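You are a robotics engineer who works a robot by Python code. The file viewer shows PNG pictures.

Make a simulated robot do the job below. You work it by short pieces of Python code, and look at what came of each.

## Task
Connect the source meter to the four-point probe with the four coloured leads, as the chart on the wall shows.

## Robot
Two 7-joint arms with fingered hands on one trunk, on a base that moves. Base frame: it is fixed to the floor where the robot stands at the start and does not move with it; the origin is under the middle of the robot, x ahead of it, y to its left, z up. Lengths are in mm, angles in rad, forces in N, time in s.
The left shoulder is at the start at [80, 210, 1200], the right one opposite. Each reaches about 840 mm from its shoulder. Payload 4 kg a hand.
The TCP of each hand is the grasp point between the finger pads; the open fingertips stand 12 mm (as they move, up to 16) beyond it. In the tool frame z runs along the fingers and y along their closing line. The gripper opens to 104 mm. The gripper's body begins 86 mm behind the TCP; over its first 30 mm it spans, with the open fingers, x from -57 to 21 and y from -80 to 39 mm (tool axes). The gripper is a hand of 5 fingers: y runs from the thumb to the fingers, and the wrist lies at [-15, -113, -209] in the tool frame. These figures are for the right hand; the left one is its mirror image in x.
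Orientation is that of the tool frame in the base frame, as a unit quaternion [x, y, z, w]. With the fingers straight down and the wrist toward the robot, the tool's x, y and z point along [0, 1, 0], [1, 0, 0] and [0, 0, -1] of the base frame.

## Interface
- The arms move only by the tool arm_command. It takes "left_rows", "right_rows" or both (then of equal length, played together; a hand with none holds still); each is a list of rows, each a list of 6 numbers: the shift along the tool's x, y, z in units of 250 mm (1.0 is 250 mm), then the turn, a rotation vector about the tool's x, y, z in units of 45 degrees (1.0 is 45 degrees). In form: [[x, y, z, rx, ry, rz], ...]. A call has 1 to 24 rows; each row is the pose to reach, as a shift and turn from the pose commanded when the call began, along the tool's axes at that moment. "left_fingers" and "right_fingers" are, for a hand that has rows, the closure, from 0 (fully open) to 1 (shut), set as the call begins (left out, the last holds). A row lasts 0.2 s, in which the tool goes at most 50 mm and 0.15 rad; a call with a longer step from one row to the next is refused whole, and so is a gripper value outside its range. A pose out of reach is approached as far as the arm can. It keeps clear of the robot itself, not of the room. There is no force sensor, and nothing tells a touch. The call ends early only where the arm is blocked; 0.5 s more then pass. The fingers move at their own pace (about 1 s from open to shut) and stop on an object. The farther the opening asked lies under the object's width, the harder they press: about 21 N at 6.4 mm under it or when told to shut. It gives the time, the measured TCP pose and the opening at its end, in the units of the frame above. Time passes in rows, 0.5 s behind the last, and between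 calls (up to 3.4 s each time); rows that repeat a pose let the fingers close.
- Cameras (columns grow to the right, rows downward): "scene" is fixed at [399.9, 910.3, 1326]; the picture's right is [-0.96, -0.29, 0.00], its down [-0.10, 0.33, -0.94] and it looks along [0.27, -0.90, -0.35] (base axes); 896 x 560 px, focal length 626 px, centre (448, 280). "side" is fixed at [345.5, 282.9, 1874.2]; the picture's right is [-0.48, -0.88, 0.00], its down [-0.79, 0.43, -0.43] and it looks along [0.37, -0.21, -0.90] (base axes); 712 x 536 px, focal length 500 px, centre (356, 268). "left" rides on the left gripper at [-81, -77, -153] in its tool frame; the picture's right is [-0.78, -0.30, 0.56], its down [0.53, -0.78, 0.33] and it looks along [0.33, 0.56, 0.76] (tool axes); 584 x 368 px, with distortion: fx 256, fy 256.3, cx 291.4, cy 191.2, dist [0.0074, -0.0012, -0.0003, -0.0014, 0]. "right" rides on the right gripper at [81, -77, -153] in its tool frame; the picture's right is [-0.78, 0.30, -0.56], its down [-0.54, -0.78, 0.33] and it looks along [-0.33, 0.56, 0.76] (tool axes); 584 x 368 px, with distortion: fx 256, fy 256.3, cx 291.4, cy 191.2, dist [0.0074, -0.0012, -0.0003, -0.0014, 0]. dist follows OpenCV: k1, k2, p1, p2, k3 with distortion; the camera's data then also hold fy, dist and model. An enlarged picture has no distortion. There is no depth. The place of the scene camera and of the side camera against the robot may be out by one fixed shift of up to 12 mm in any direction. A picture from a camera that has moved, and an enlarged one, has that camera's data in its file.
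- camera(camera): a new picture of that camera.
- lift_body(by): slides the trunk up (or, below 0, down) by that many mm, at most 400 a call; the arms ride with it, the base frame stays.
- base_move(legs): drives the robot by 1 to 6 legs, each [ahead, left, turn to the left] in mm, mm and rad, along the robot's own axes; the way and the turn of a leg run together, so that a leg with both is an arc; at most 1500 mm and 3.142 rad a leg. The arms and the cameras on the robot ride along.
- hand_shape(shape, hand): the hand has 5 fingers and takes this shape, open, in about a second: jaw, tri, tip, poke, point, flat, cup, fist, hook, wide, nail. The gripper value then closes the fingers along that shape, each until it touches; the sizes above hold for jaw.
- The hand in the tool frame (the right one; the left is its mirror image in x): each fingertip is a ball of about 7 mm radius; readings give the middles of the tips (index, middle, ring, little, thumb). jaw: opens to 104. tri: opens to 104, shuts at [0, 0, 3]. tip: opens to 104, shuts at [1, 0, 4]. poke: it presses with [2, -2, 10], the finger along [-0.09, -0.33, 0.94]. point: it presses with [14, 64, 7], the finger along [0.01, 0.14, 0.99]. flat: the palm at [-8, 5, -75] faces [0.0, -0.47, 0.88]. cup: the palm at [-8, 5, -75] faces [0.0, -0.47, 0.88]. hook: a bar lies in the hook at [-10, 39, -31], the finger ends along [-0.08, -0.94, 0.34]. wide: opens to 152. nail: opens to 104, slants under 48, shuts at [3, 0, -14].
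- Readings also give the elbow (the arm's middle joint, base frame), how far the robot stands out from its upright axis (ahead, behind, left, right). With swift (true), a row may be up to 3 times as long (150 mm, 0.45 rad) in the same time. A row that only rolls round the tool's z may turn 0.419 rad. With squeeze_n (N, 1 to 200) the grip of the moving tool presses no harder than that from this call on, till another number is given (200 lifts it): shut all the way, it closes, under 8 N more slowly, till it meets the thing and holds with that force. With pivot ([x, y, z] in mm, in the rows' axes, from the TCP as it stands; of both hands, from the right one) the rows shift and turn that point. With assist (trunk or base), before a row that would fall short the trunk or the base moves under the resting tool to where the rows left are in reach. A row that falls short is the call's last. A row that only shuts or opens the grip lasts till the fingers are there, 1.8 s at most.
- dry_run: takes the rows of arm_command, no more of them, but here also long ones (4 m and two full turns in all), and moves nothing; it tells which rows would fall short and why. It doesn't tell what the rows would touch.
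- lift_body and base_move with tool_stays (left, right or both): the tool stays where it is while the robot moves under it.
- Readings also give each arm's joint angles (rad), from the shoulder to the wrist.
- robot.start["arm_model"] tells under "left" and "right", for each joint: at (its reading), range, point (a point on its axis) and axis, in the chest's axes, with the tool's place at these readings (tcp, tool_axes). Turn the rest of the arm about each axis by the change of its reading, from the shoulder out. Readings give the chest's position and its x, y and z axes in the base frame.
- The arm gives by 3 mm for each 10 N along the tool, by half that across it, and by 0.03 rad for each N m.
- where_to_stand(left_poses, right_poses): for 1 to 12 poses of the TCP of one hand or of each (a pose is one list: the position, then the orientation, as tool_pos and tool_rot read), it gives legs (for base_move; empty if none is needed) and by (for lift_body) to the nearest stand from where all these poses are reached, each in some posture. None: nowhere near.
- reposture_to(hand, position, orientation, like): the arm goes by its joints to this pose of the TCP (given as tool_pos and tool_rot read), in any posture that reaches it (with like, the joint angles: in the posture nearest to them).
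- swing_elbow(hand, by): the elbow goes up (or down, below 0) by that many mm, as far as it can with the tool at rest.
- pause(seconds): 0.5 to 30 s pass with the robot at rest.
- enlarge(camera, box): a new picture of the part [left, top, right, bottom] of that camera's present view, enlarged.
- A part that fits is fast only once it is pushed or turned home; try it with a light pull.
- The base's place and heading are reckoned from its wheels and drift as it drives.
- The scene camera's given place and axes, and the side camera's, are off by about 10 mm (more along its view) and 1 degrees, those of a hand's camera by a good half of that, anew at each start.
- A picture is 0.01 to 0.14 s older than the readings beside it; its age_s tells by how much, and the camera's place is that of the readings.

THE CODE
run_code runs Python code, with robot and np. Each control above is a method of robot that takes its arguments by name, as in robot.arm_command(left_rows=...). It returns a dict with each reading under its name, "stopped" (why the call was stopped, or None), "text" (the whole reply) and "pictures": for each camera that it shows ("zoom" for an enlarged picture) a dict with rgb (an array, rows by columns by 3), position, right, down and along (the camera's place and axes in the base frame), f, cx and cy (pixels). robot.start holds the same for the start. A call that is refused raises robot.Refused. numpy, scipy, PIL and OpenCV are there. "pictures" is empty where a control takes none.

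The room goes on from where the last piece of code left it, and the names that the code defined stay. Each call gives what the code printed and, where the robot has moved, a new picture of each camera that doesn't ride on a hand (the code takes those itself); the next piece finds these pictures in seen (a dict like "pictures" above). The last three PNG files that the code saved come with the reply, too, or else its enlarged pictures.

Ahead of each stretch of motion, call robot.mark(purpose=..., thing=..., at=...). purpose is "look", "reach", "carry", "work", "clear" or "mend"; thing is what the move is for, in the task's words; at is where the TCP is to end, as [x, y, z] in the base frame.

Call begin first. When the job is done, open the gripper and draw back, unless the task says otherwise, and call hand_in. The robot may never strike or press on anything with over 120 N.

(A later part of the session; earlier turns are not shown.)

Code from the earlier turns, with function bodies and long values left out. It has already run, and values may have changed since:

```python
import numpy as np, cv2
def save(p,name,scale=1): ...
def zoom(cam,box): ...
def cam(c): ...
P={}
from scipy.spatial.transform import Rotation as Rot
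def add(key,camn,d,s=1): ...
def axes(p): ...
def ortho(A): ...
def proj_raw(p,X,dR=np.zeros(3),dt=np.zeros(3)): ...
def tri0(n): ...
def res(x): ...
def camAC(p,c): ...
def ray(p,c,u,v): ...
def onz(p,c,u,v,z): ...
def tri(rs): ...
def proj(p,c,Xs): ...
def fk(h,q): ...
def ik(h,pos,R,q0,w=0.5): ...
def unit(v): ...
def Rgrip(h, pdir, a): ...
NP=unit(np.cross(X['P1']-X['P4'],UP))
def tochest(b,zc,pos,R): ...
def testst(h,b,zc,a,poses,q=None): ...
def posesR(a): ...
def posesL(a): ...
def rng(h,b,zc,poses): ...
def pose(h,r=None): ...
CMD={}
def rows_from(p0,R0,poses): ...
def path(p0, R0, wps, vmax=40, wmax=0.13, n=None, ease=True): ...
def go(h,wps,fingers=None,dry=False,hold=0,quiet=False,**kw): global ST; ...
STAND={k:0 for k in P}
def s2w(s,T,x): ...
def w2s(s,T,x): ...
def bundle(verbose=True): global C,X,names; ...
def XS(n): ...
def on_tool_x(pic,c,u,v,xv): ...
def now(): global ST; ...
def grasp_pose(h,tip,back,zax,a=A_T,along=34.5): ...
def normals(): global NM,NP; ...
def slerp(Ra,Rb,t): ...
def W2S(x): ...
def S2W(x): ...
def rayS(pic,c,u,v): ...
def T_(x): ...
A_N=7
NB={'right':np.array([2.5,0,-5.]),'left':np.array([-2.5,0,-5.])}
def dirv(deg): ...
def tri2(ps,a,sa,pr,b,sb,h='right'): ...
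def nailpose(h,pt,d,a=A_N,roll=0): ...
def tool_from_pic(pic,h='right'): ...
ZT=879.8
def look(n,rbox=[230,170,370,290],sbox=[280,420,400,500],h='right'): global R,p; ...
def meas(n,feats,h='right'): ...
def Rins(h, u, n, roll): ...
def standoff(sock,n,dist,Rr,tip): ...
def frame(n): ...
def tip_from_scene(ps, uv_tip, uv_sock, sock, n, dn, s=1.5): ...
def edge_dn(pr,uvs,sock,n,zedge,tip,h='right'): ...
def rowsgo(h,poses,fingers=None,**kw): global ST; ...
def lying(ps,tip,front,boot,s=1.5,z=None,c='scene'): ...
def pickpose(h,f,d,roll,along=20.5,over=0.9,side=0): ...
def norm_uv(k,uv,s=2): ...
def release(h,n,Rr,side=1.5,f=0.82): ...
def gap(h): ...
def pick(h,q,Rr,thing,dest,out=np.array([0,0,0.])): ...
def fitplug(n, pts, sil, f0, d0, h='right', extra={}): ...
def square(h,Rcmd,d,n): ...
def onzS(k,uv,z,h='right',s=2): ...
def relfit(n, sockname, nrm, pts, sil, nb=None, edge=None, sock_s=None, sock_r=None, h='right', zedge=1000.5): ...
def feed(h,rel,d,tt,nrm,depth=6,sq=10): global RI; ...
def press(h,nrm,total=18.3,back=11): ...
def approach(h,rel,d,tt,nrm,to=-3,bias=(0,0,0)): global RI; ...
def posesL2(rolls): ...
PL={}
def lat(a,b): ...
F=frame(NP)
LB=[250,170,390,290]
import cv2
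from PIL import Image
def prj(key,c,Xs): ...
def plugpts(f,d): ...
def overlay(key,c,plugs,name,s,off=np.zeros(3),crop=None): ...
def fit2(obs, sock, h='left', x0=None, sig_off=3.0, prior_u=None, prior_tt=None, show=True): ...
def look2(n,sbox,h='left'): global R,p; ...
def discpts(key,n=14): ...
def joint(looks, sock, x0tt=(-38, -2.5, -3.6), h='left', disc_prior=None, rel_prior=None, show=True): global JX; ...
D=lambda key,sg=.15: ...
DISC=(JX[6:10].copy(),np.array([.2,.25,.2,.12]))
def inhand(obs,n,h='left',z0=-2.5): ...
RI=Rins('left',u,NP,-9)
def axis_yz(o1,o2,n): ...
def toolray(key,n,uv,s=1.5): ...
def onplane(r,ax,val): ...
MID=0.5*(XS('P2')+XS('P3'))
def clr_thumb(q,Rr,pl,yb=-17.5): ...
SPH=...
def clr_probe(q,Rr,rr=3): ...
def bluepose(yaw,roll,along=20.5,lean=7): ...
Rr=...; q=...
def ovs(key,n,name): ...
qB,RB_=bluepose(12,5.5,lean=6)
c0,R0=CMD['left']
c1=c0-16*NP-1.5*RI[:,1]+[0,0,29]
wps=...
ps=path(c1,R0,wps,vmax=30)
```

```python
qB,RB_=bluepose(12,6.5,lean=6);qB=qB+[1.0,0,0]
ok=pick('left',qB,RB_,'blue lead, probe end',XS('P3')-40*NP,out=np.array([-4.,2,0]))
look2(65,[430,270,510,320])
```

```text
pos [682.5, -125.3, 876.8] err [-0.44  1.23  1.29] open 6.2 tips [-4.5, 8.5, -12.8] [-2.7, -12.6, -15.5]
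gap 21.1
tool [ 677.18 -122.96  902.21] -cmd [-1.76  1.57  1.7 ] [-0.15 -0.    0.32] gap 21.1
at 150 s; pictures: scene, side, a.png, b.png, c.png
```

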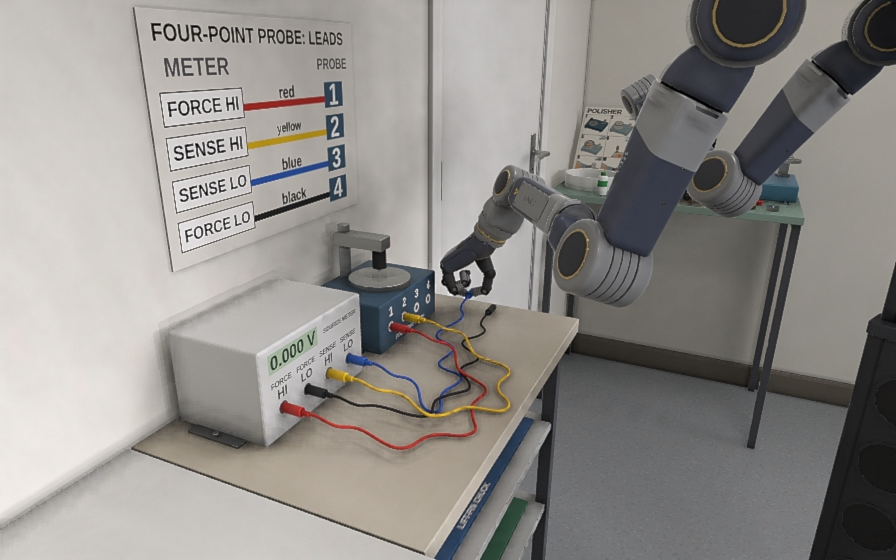

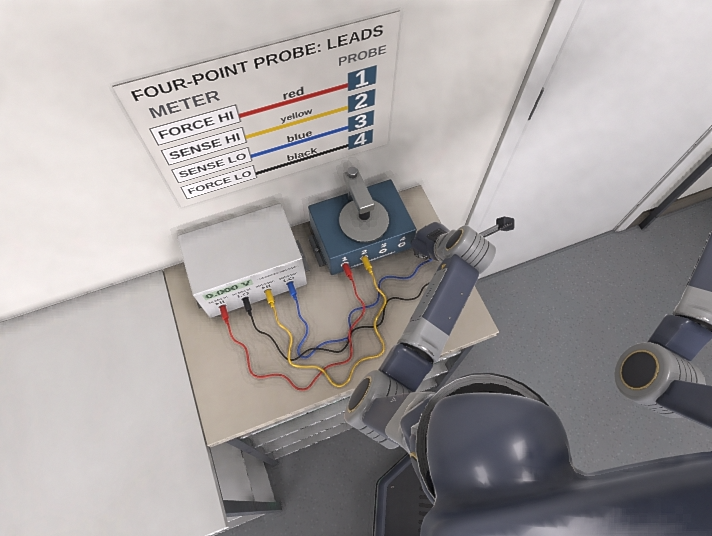

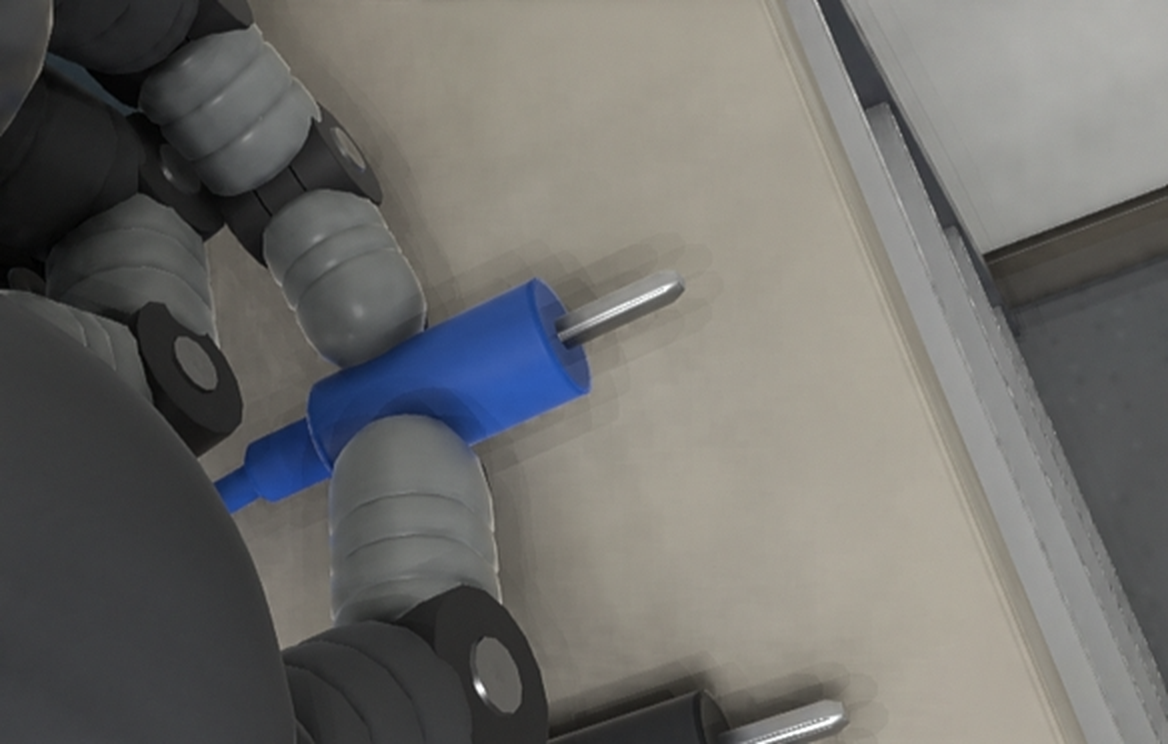

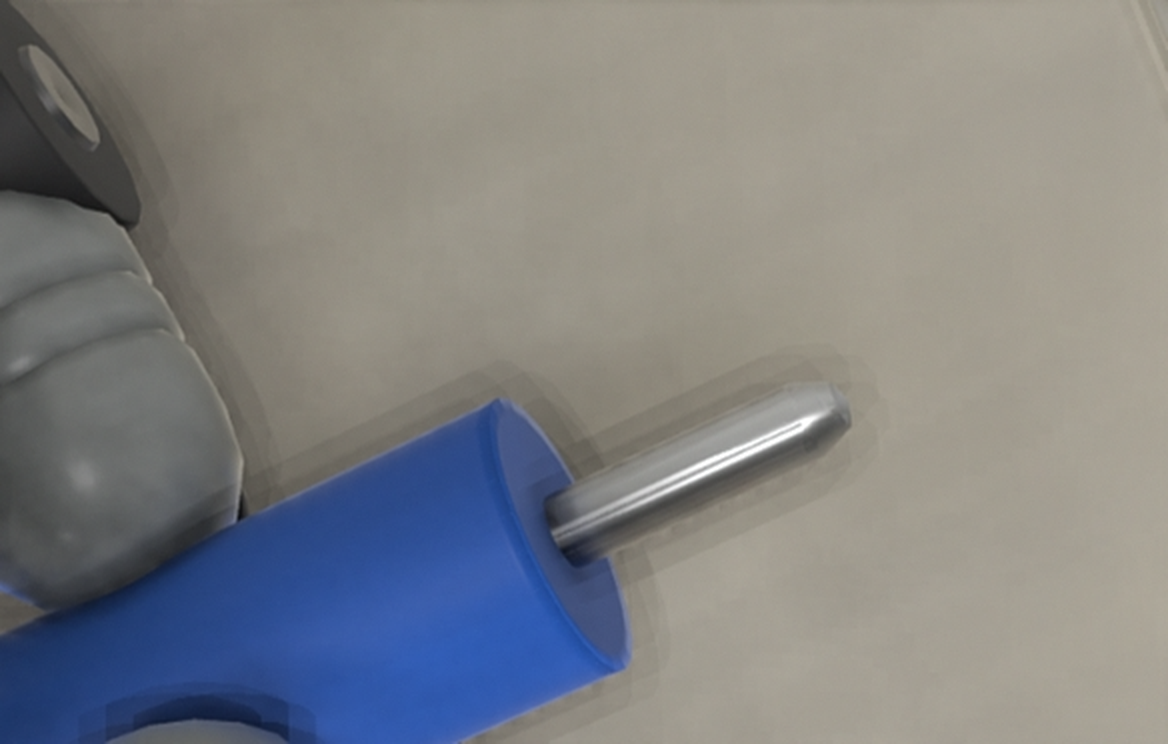

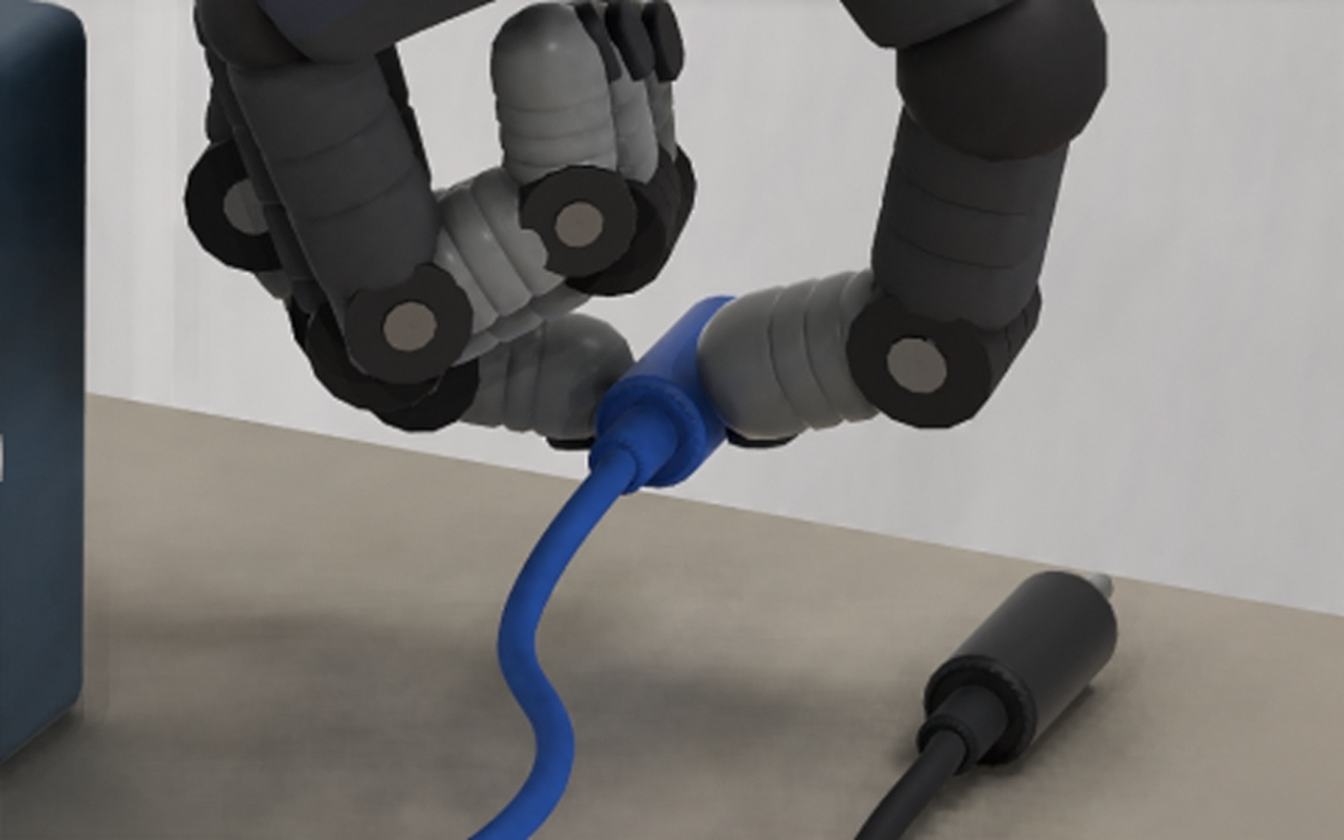

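```python
h65=[('r65z',2,'tip',(841,405),.15),('r65z',2,'front',(564,534),.15),('r65',2,'boot',(256,473),.3),('r65z',2,'sil',(350,468),.08),('r65z',2,'sil',(470,415),.08),('r65z',2,'sil',(480,735),.08),('r65z',2,'sil',(590,685),.08),
 ('r65z',2,'rim',(502,398),.1),('r65z',2,'rim',(626,668),.1),('r65z',2,'rim',(548,441),.1),('r65z',2,'rim',(622,597),.1),('r65z',2,'rim',(499,450),.1),('r65z',2,'rim',(570,615),.1)]
tt,u=inhand(h65,65)
RI=Rins('left',u,NP,-8);so=standoff(XS('P3'),NP,32,RI,tt)+[1.5,1.3,-0.5];print(so)
c0,R0=CMD['left']
wps=[(np.array([668,-112,918.]),slerp(R0,RI,.14)),(np.array([648,-60,930.]),slerp(R0,RI,.58)),(so+[-15,-4,7],slerp(R0,RI,.93)),(so,RI)]
ps=path(c0,R0,wps,vmax=26);cl=[round(float(clr_probe(a,b).min()),1) for a,b in ps];print(cl)
t_=go('left',wps,dry=True,vmax=26);print(t_[:100])
if min(cl)>6 and t_.startswith('every'):
    robot.mark(purpose='carry',thing='blue lead, probe end',at=[float(x) for x in so])
    go('left',wps,fingers=1.0,squeeze_n=10,vmax=26)
    look2(66,[408,287,472,327])
    save(P['r66w'],'d.png',2)
    im=[Image.open(x) for x in('a.png','b.png','c.png','d.png')];im[1].save('b.png');im[2].save('c.png');im[3].save('d.png')
```

```text
rms 6.45 tool tip [-38.12  -3.92  -5.05] u [-0.991, -0.063, 0.115]
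[674.88  -7.05 907.16]
[16.0, 11.7, 12.5, 22.2, 32.3, 41.9, 50.1, 56.6, 62.1, 66.2, 68.3, 63.5, 59.1]
every row is in reach
left fingertips at the last pose, as now bent (base frame): [[675.0, 0.0, 921.
rows 13 pos [672.8  -5.8 906. ] err [-2.08  1.25 -1.16] rot err deg [-0.07  0.01  0.32] open 5.8 tips [-4.5, 8.5, -12.8] [-2.7, -12.6, -15.5] q [0.14, 0.546, -0.595, 1.009, -0.318, -2.002, 2.375] elbow [449.2, 103.7, 1102.1] chest z 1369.8
tool [673.56  -4.92 907.94] -cmd [-1.32  2.13  0.79] [0.12 0.14 0.26] gap 21.1
at 153 s; pictures: scene, side, b.png, c.png, d.png
```

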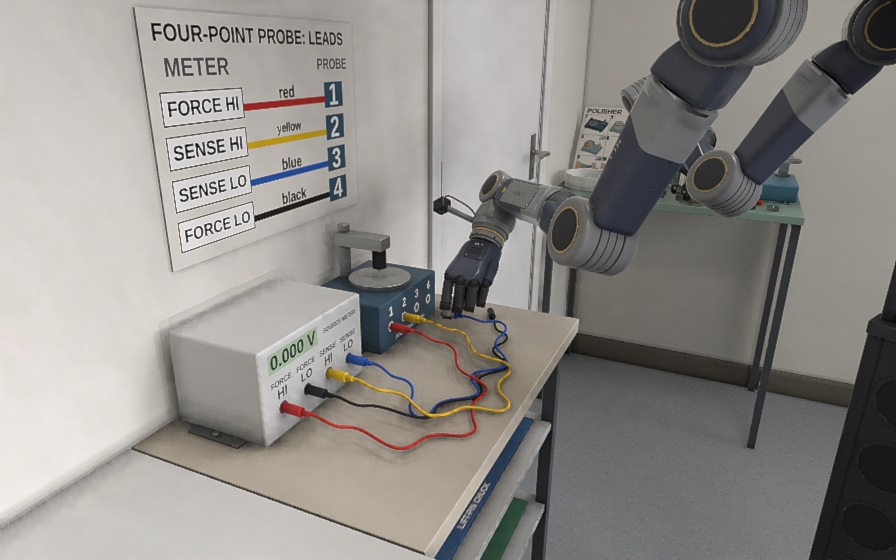

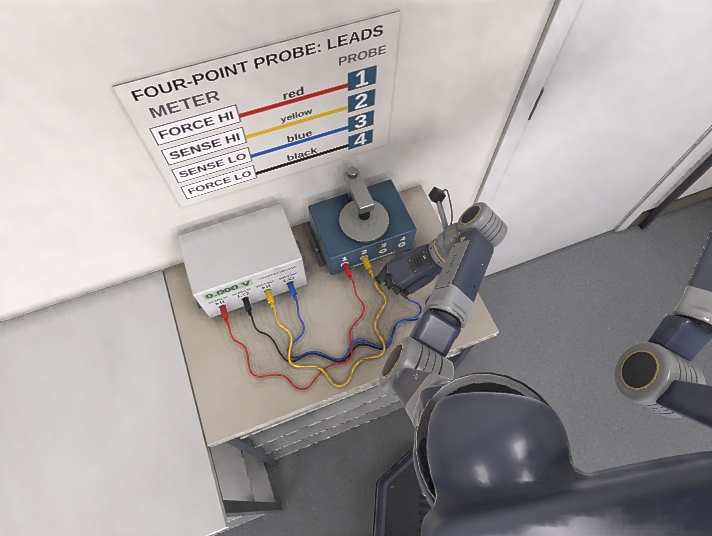

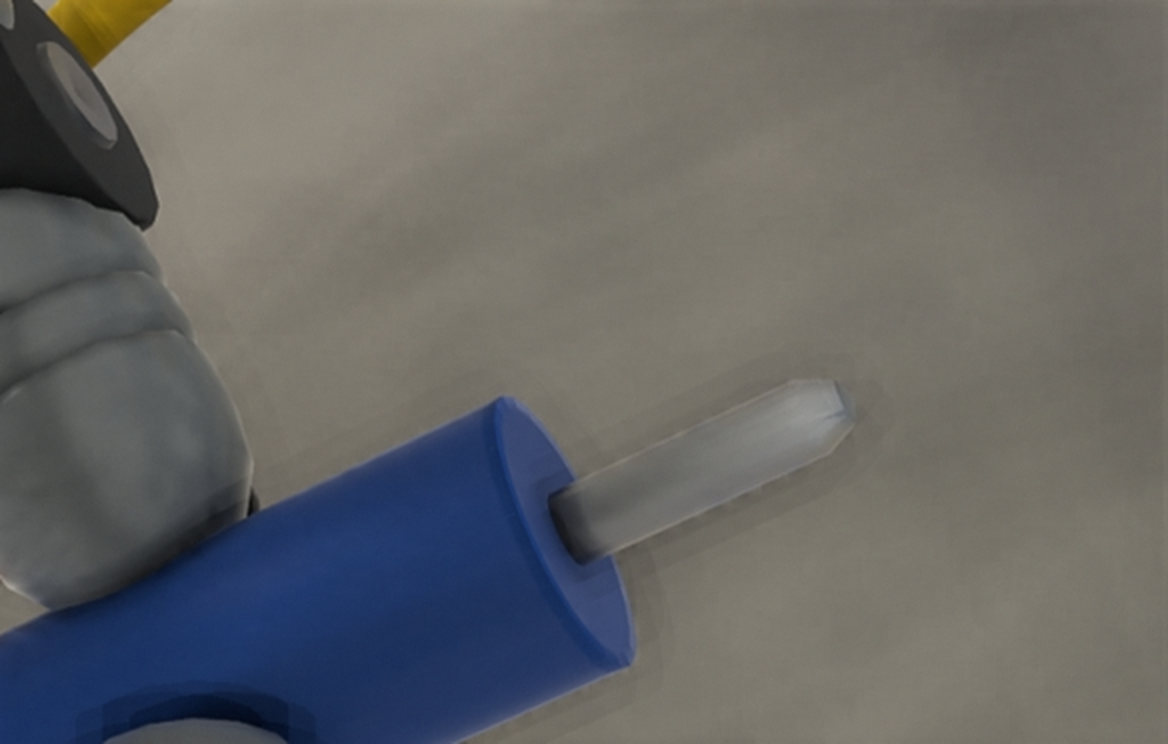

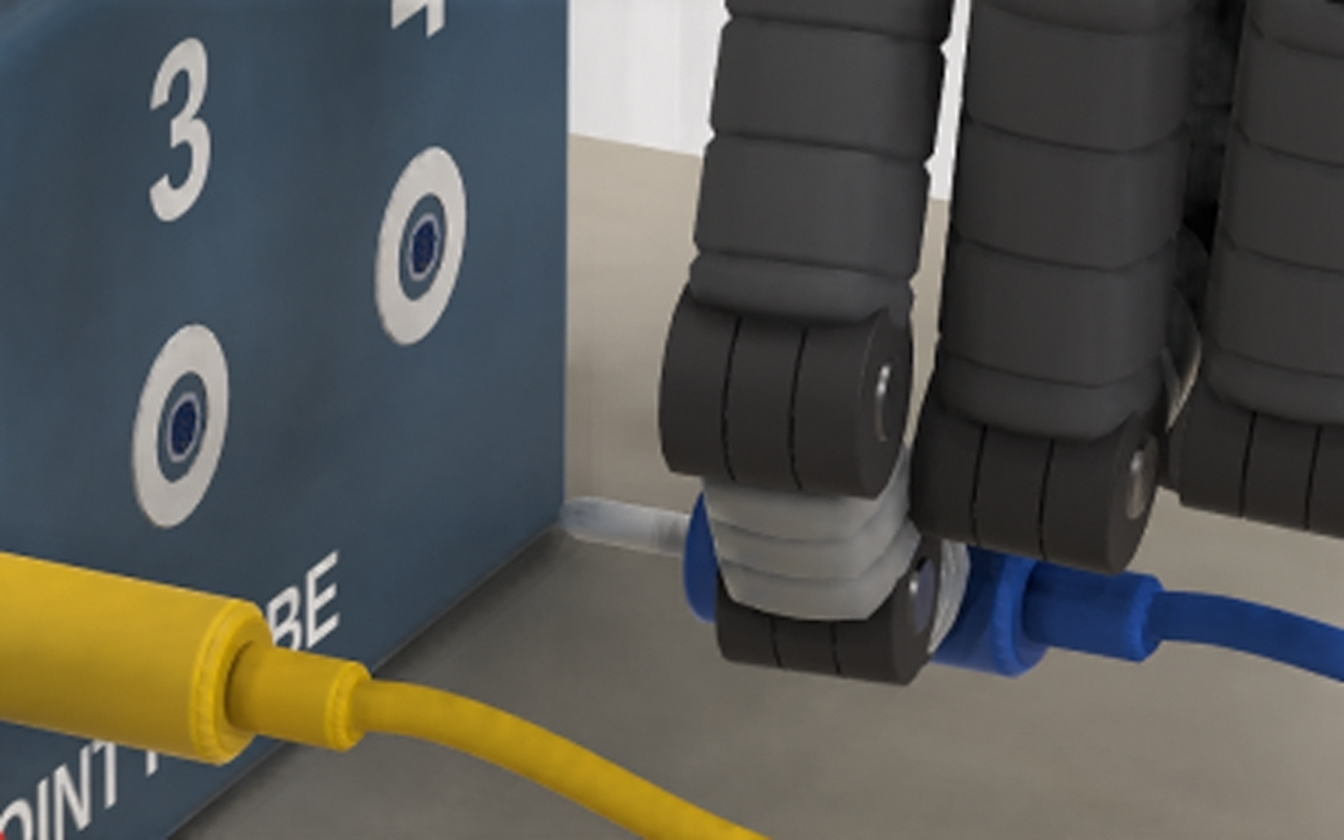

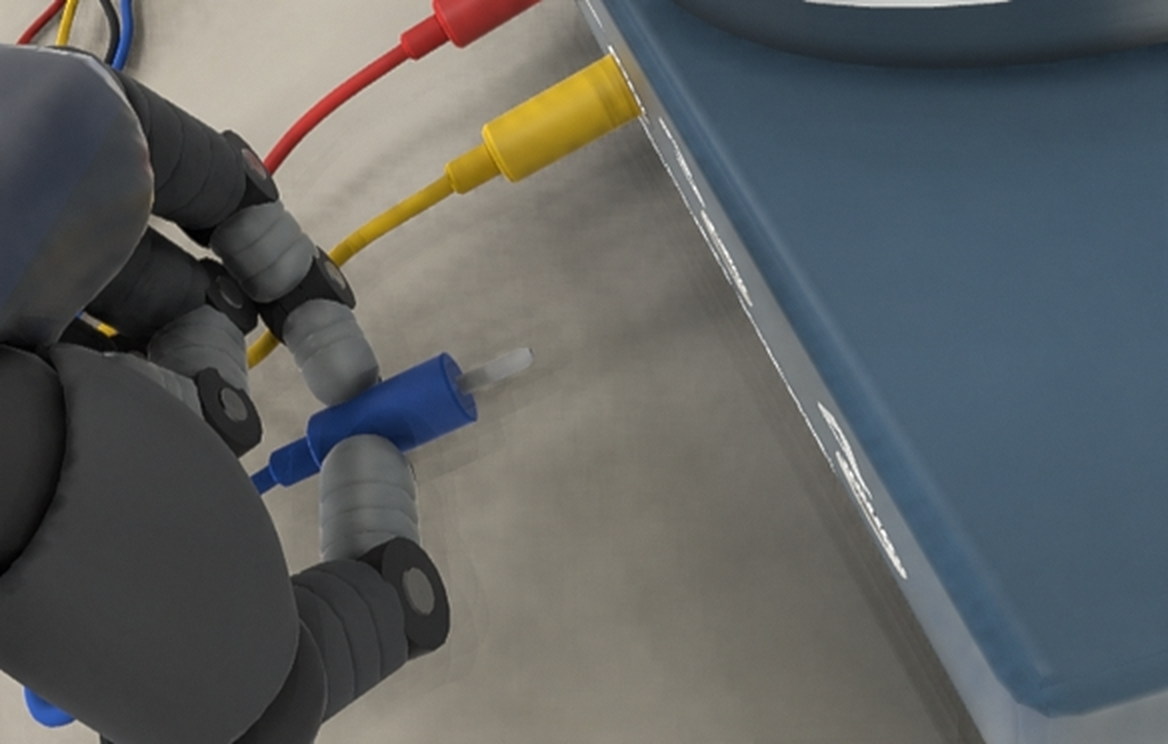

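```python
save(P['r66'],'a.png',2)
h66=[('r66z',2,'tip',(845,402),.15),('r66z',2,'front',(567,531),.15),('r66z',2,'sil',(350,468),.08),('r66z',2,'sil',(470,413),.08),('r66z',2,'sil',(480,731),.08),('r66z',2,'sil',(590,682),.08),('r66w',2,'boot',(277,469),.4)]
a66=[('r66w',2,'P3',(726,259),.5),('r66w',2,'P4',(871,515),.5),('r66w',2,'N2',(540,93),.25),('r66w',2,'N2',(575,150),.25),('r66w',2,'P2-38',(455,178),.5),('r66w',2,'P1-38',(409,46),.6)]
s66=[('s66',1.5,'P3',(183,426),.15),('s66',1.5,'P4',(424,246),.15),('s66',1.5,'tip',(560,515),.2),('s66',1.5,'boot',(1146,617),.3),('s66',1.5,'sil',(975,670),.2),('s66',1.5,'pin',(650,505),.15),('s66',1.5,'pin',(650,552),.15),('s66',1.5,'bsil',(1080,653),.3)]
rel,d,tt=joint({66:h66+a66+s66},'P3',x0tt=(-37.5,-3,-3),disc_prior=DISC)
```

```text
66 tip (n,t,z), yaw,pitch [-34.42   0.15  -1.37  -0.    -0.47] +- [0.25 0.23 0.16 0.39 0.28] cam off [-0.61 -4.04 -0.44] [0.02 0.13 0.12]
rms 0.51 max 1.5 tool tip [-36.45  -3.28  -3.95] u [-0.991, -0.071, 0.117] disc [58.27  0.25 54.19 51.95] +- [0.2  0.25 0.2  0.12]
at 153 s; pictures: a.png
```

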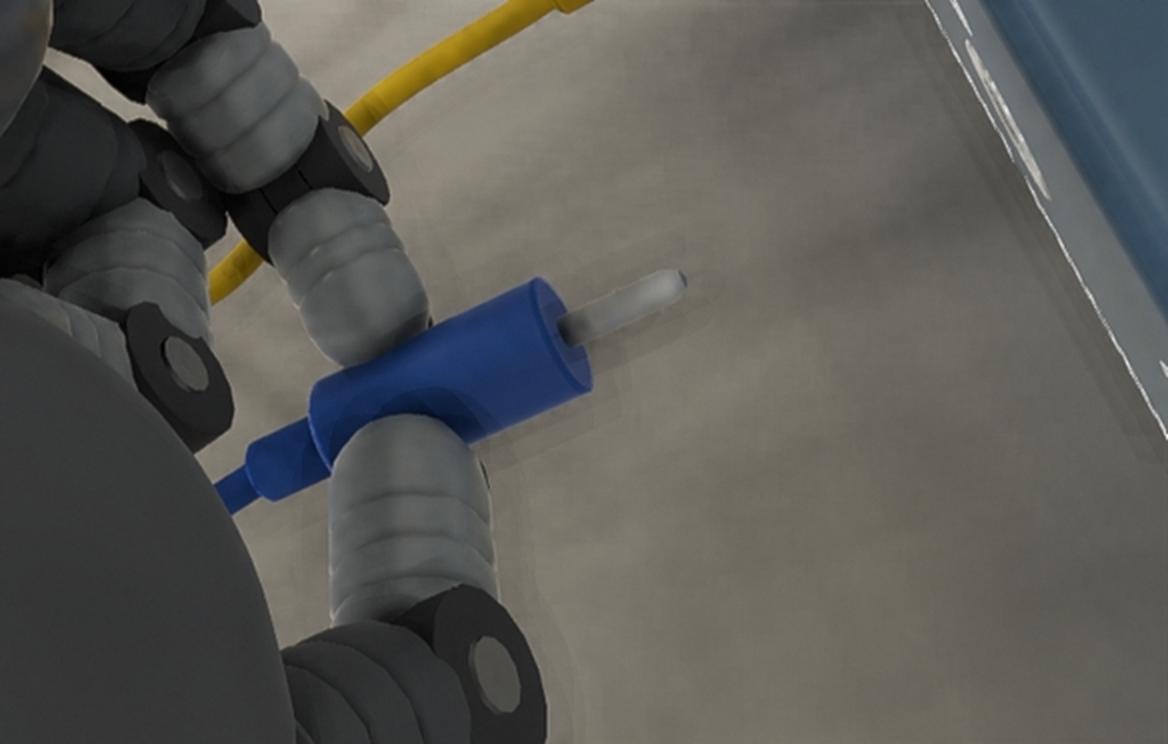

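```python
a66.append(('r66',2,'P3',(1008,119),.3))
rel,d,tt=joint({66:h66+a66+s66},'P3',x0tt=(-37.5,-3,-3),disc_prior=DISC)
robot.mark(purpose='carry',thing='blue lead, probe end',at=[float(x) for x in XS('P3')-40*NP])
approach('left',rel,d,tt,NP,to=-3,bias=(0,0,0))
look2(67,[400,287,464,327])
save(P['r67w'],'b.png',2)
```

```text
66 tip (n,t,z), yaw,pitch [-34.43   0.07  -1.4   -0.03  -0.49] +- [0.23 0.22 0.16 0.39 0.28] cam off [-0.66 -4.3  -0.54] [0.08 0.15 0.09]
rms 0.52 max 1.4 tool tip [-36.45  -3.27  -3.9 ] u [-0.991, -0.071, 0.117] disc [58.27  0.25 54.19 51.95] +- [0.2  0.25 0.2  0.12]
rows 4 pos [704.5 -11.2 907.8] err [-1.61 -0.06 -0.45] rot err deg [0.2  0.14 0.27] open 5.4 tips [-4.5, 8.5, -12.8] [-2.7, -12.6, -15.5] q [0.122, 0.635, -0.574, 0.876, -0.302, -1.937, 2.363] elbow [469.0, 89.9, 1118.6] chest z 1369.8
tool [704.76 -11.3  910.35] -cmd [-1.35 -0.16  2.09] [0.18 0.23 0.19] gap 21.1
at 154 s; pictures: scene, side, a.png, c.png, b.png
```

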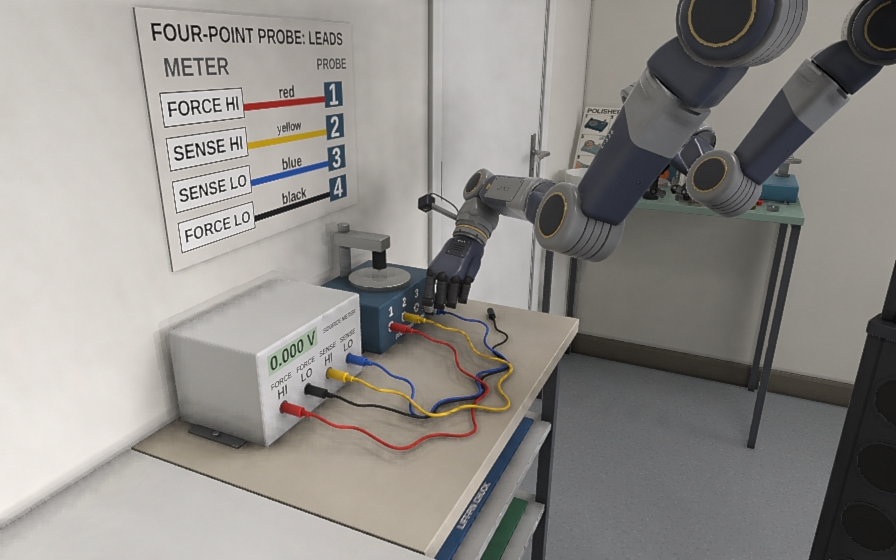

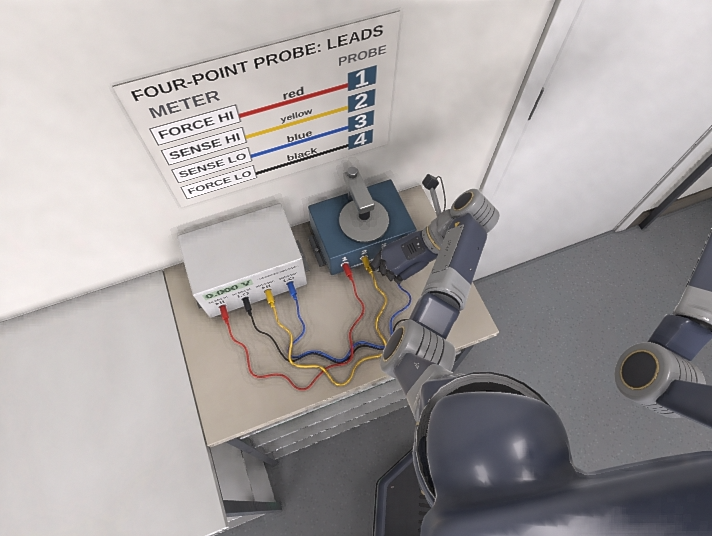

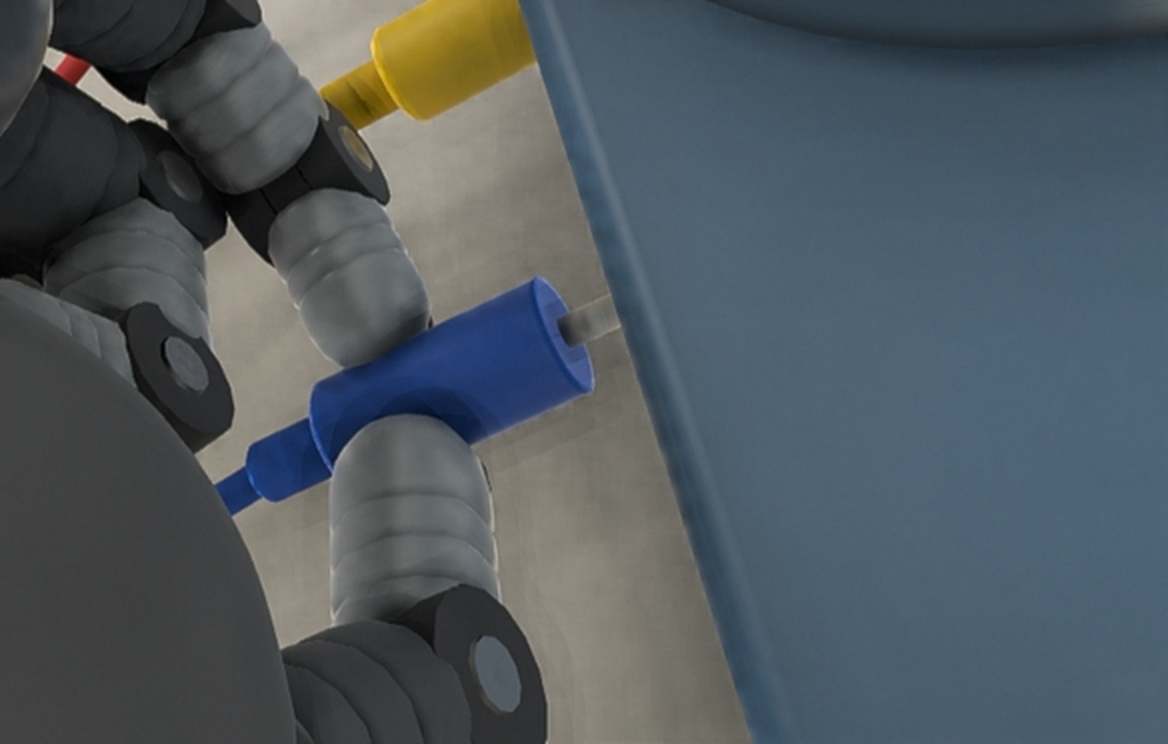

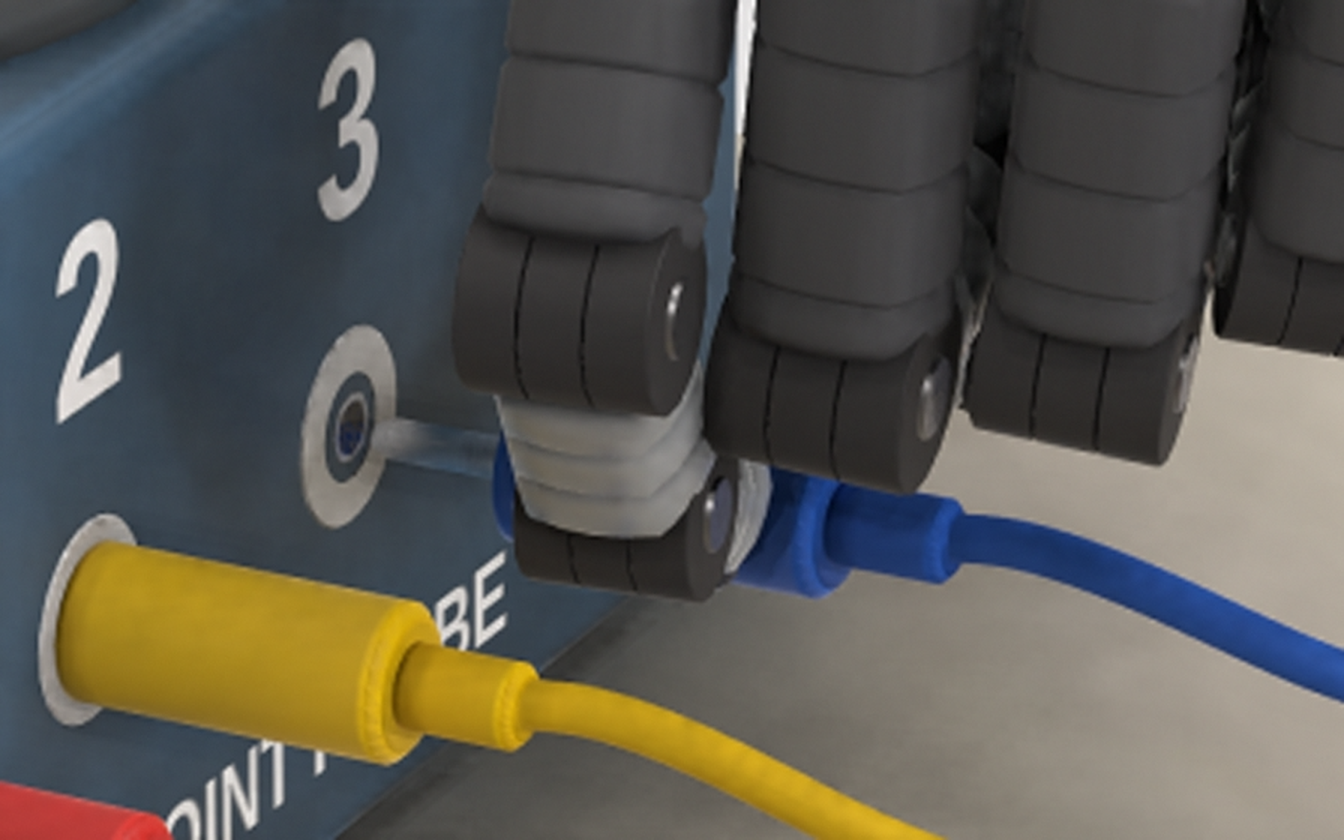

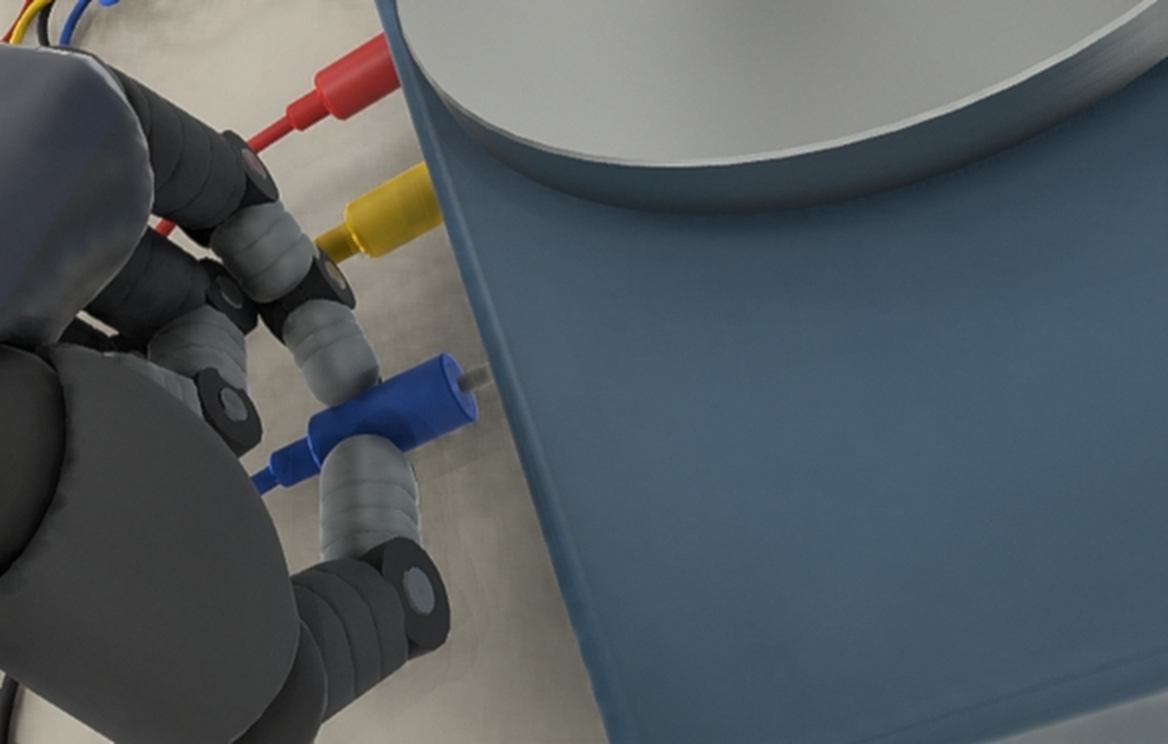

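```python
o67=[('s67',1.5,'P3',(351,426),.15),('s67',1.5,'tip',(375,436),.3),('s67',1.5,'pin',(450,427),.2),('s67',1.5,'pin',(450,474),.2),('s67',1.5,'boot',(946,540),.3),('s67',1.5,'sil',(780,592),.2),('s67',1.5,'bsil',(880,574),.3),
 ('r67',2,'N2',(400,17),.25),('r67',2,'N2',(490,88),.25),('r67w',2,'N2',(400,176),.3),('r67w',2,'N2',(410,238),.3),('r67w',2,'N1',(355,53),.4),('r67w',2,'N1',(375,102),.4),('r67w',2,'P1-38',(296,117),.6)]+[('r67w',2,'disc',uv,.4) for uv in [(408,40),(450,97),(520,137),(620,161),(740,162),(880,132),(1000,86),(1120,17)]]
rel,d,tt=joint({66:h66+a66+s66,67:o67},'P3',x0tt=(-37.5,-3,-3),disc_prior=DISC)
if np.hypot(rel[1],rel[2])<1.5 and -5<rel[0]<-1:
    robot.mark(purpose='work',thing='blue lead, probe end into socket 3',at=[float(x) for x in CMD['left'][0]+19*NP])
    feed('left',rel-[0,0,.25],d,tt,NP)
    look2(68,[400,287,464,327])
```

```text
66 tip (n,t,z), yaw,pitch [-34.42  -0.01  -1.46  -0.02  -0.58] +- [0.22 0.2  0.14 0.35 0.23] cam off [-0.81 -4.72 -0.22] [0.13 0.09 0.1 ]
67 tip (n,t,z), yaw,pitch [-2.43  0.3  -0.33 -0.07 -0.17] +- [0.28 0.2  0.15 0.35 0.23] cam off [-0.26 -2.23 -1.83] [0.19 0.06 0.09]
rms 0.63 max 2.3 tool tip [-36.41  -3.09  -3.45] u [-0.99, -0.071, 0.12] disc [58.31  0.31 54.2  51.91] +- [0.19 0.23 0.19 0.11]
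pos [711.6, -11.8, 908.8] err [-2.85  0.75  0.07] open 5.5 tips [-4.5, 8.5, -12.8] [-2.7, -12.6, -15.5]
tool [711.26 -11.56 910.85] -cmd [-3.19  0.99  2.12] [0.19 0.1  0.27] gap 21.1
at 156 s; pictures: scene, side, a.png, b.png, c.png
```

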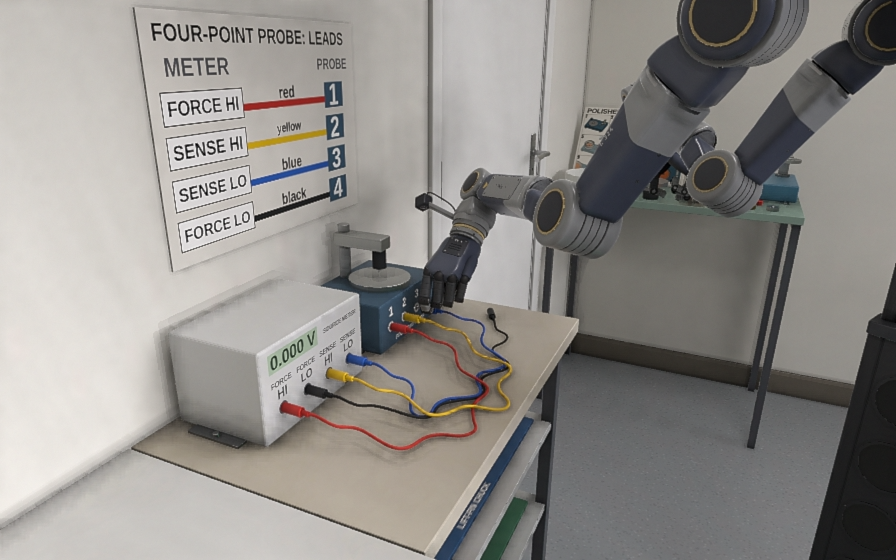

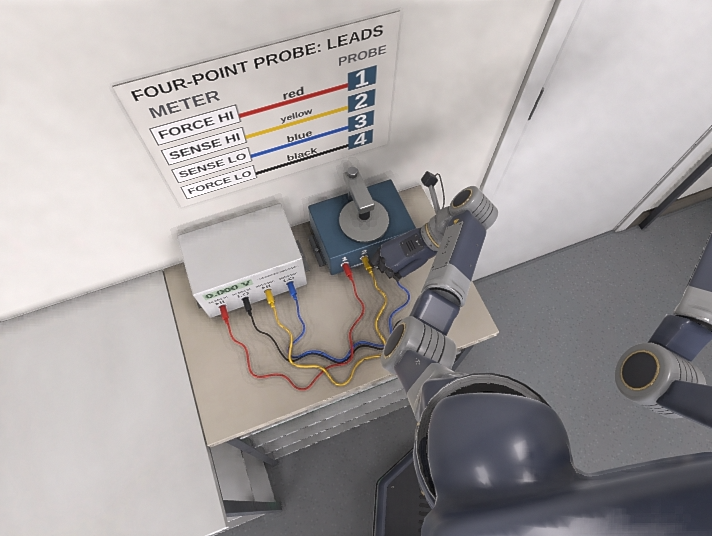

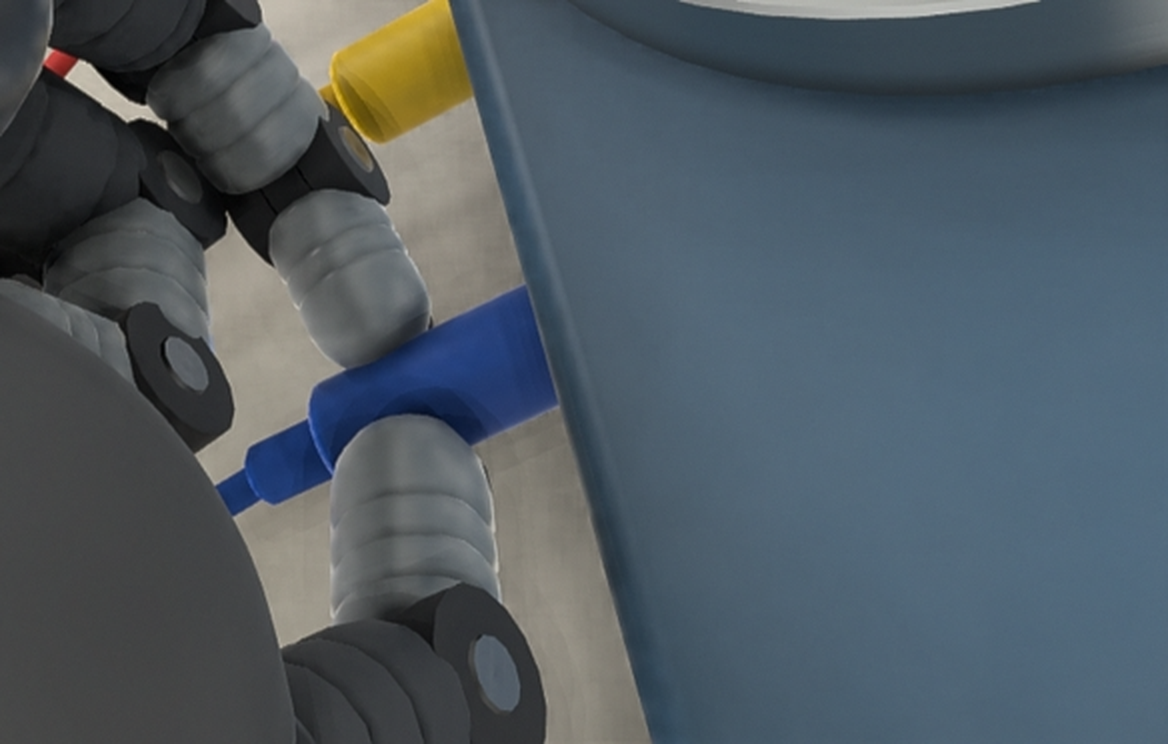

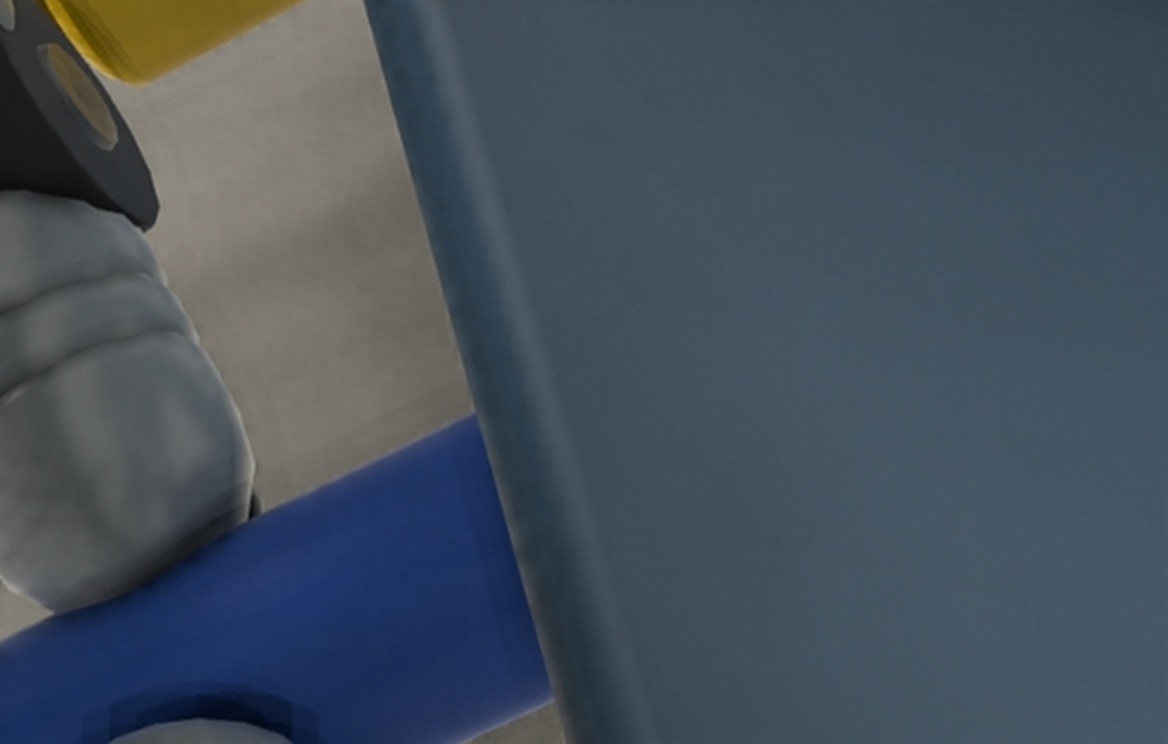

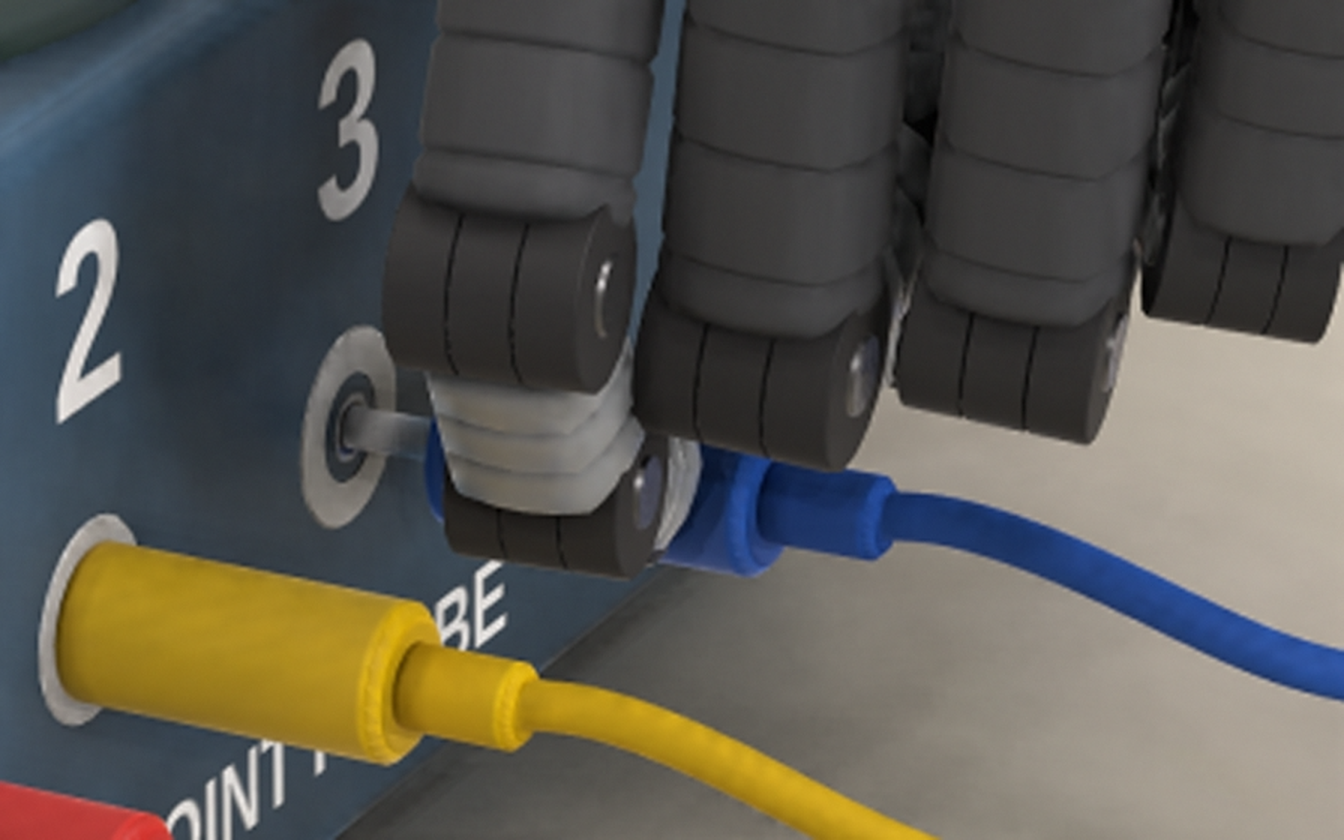

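```python
press('left',NP,total=18.2,back=11.0)
look2(69,[400,287,464,327])
print(prj('s69','scene',[XS('P3')-k*NP for k in (37.3,38.4,46.7)])*1.5,prj('s69','scene',[XS('P2')-k*NP for k in (37.3,38.4)])*1.5)
P['s69k']=zoom('scene',[460,295,540,345]);STAND['s69k']=2;save(P['s69k'],'a.png',1.5)
P['d69k']=zoom('side',[405,245,485,325]);STAND['d69k']=2;save(P['d69k'],'b.png',1.5)
save(P['s69'],'c.png',1.5)
```

```text
pos [722.9, -14.1, 908.4] err [ 1.31 -0.63 -0.33] open 4.8 tips [-4.5, 8.5, -12.8] [-2.7, -12.6, -15.5]
tool [722.25 -13.14 909.55] -cmd [0.66 0.33 0.82] [ 0.06 -0.1  -0.11] gap 21.1
[[763.18 504.4 ]
 [775.51 506.73]
 [868.89 524.35]] [[516.56 702.58]
 [529.24 705.08]]
at 158 s; pictures: scene, side, a.png, b.png, c.png
```

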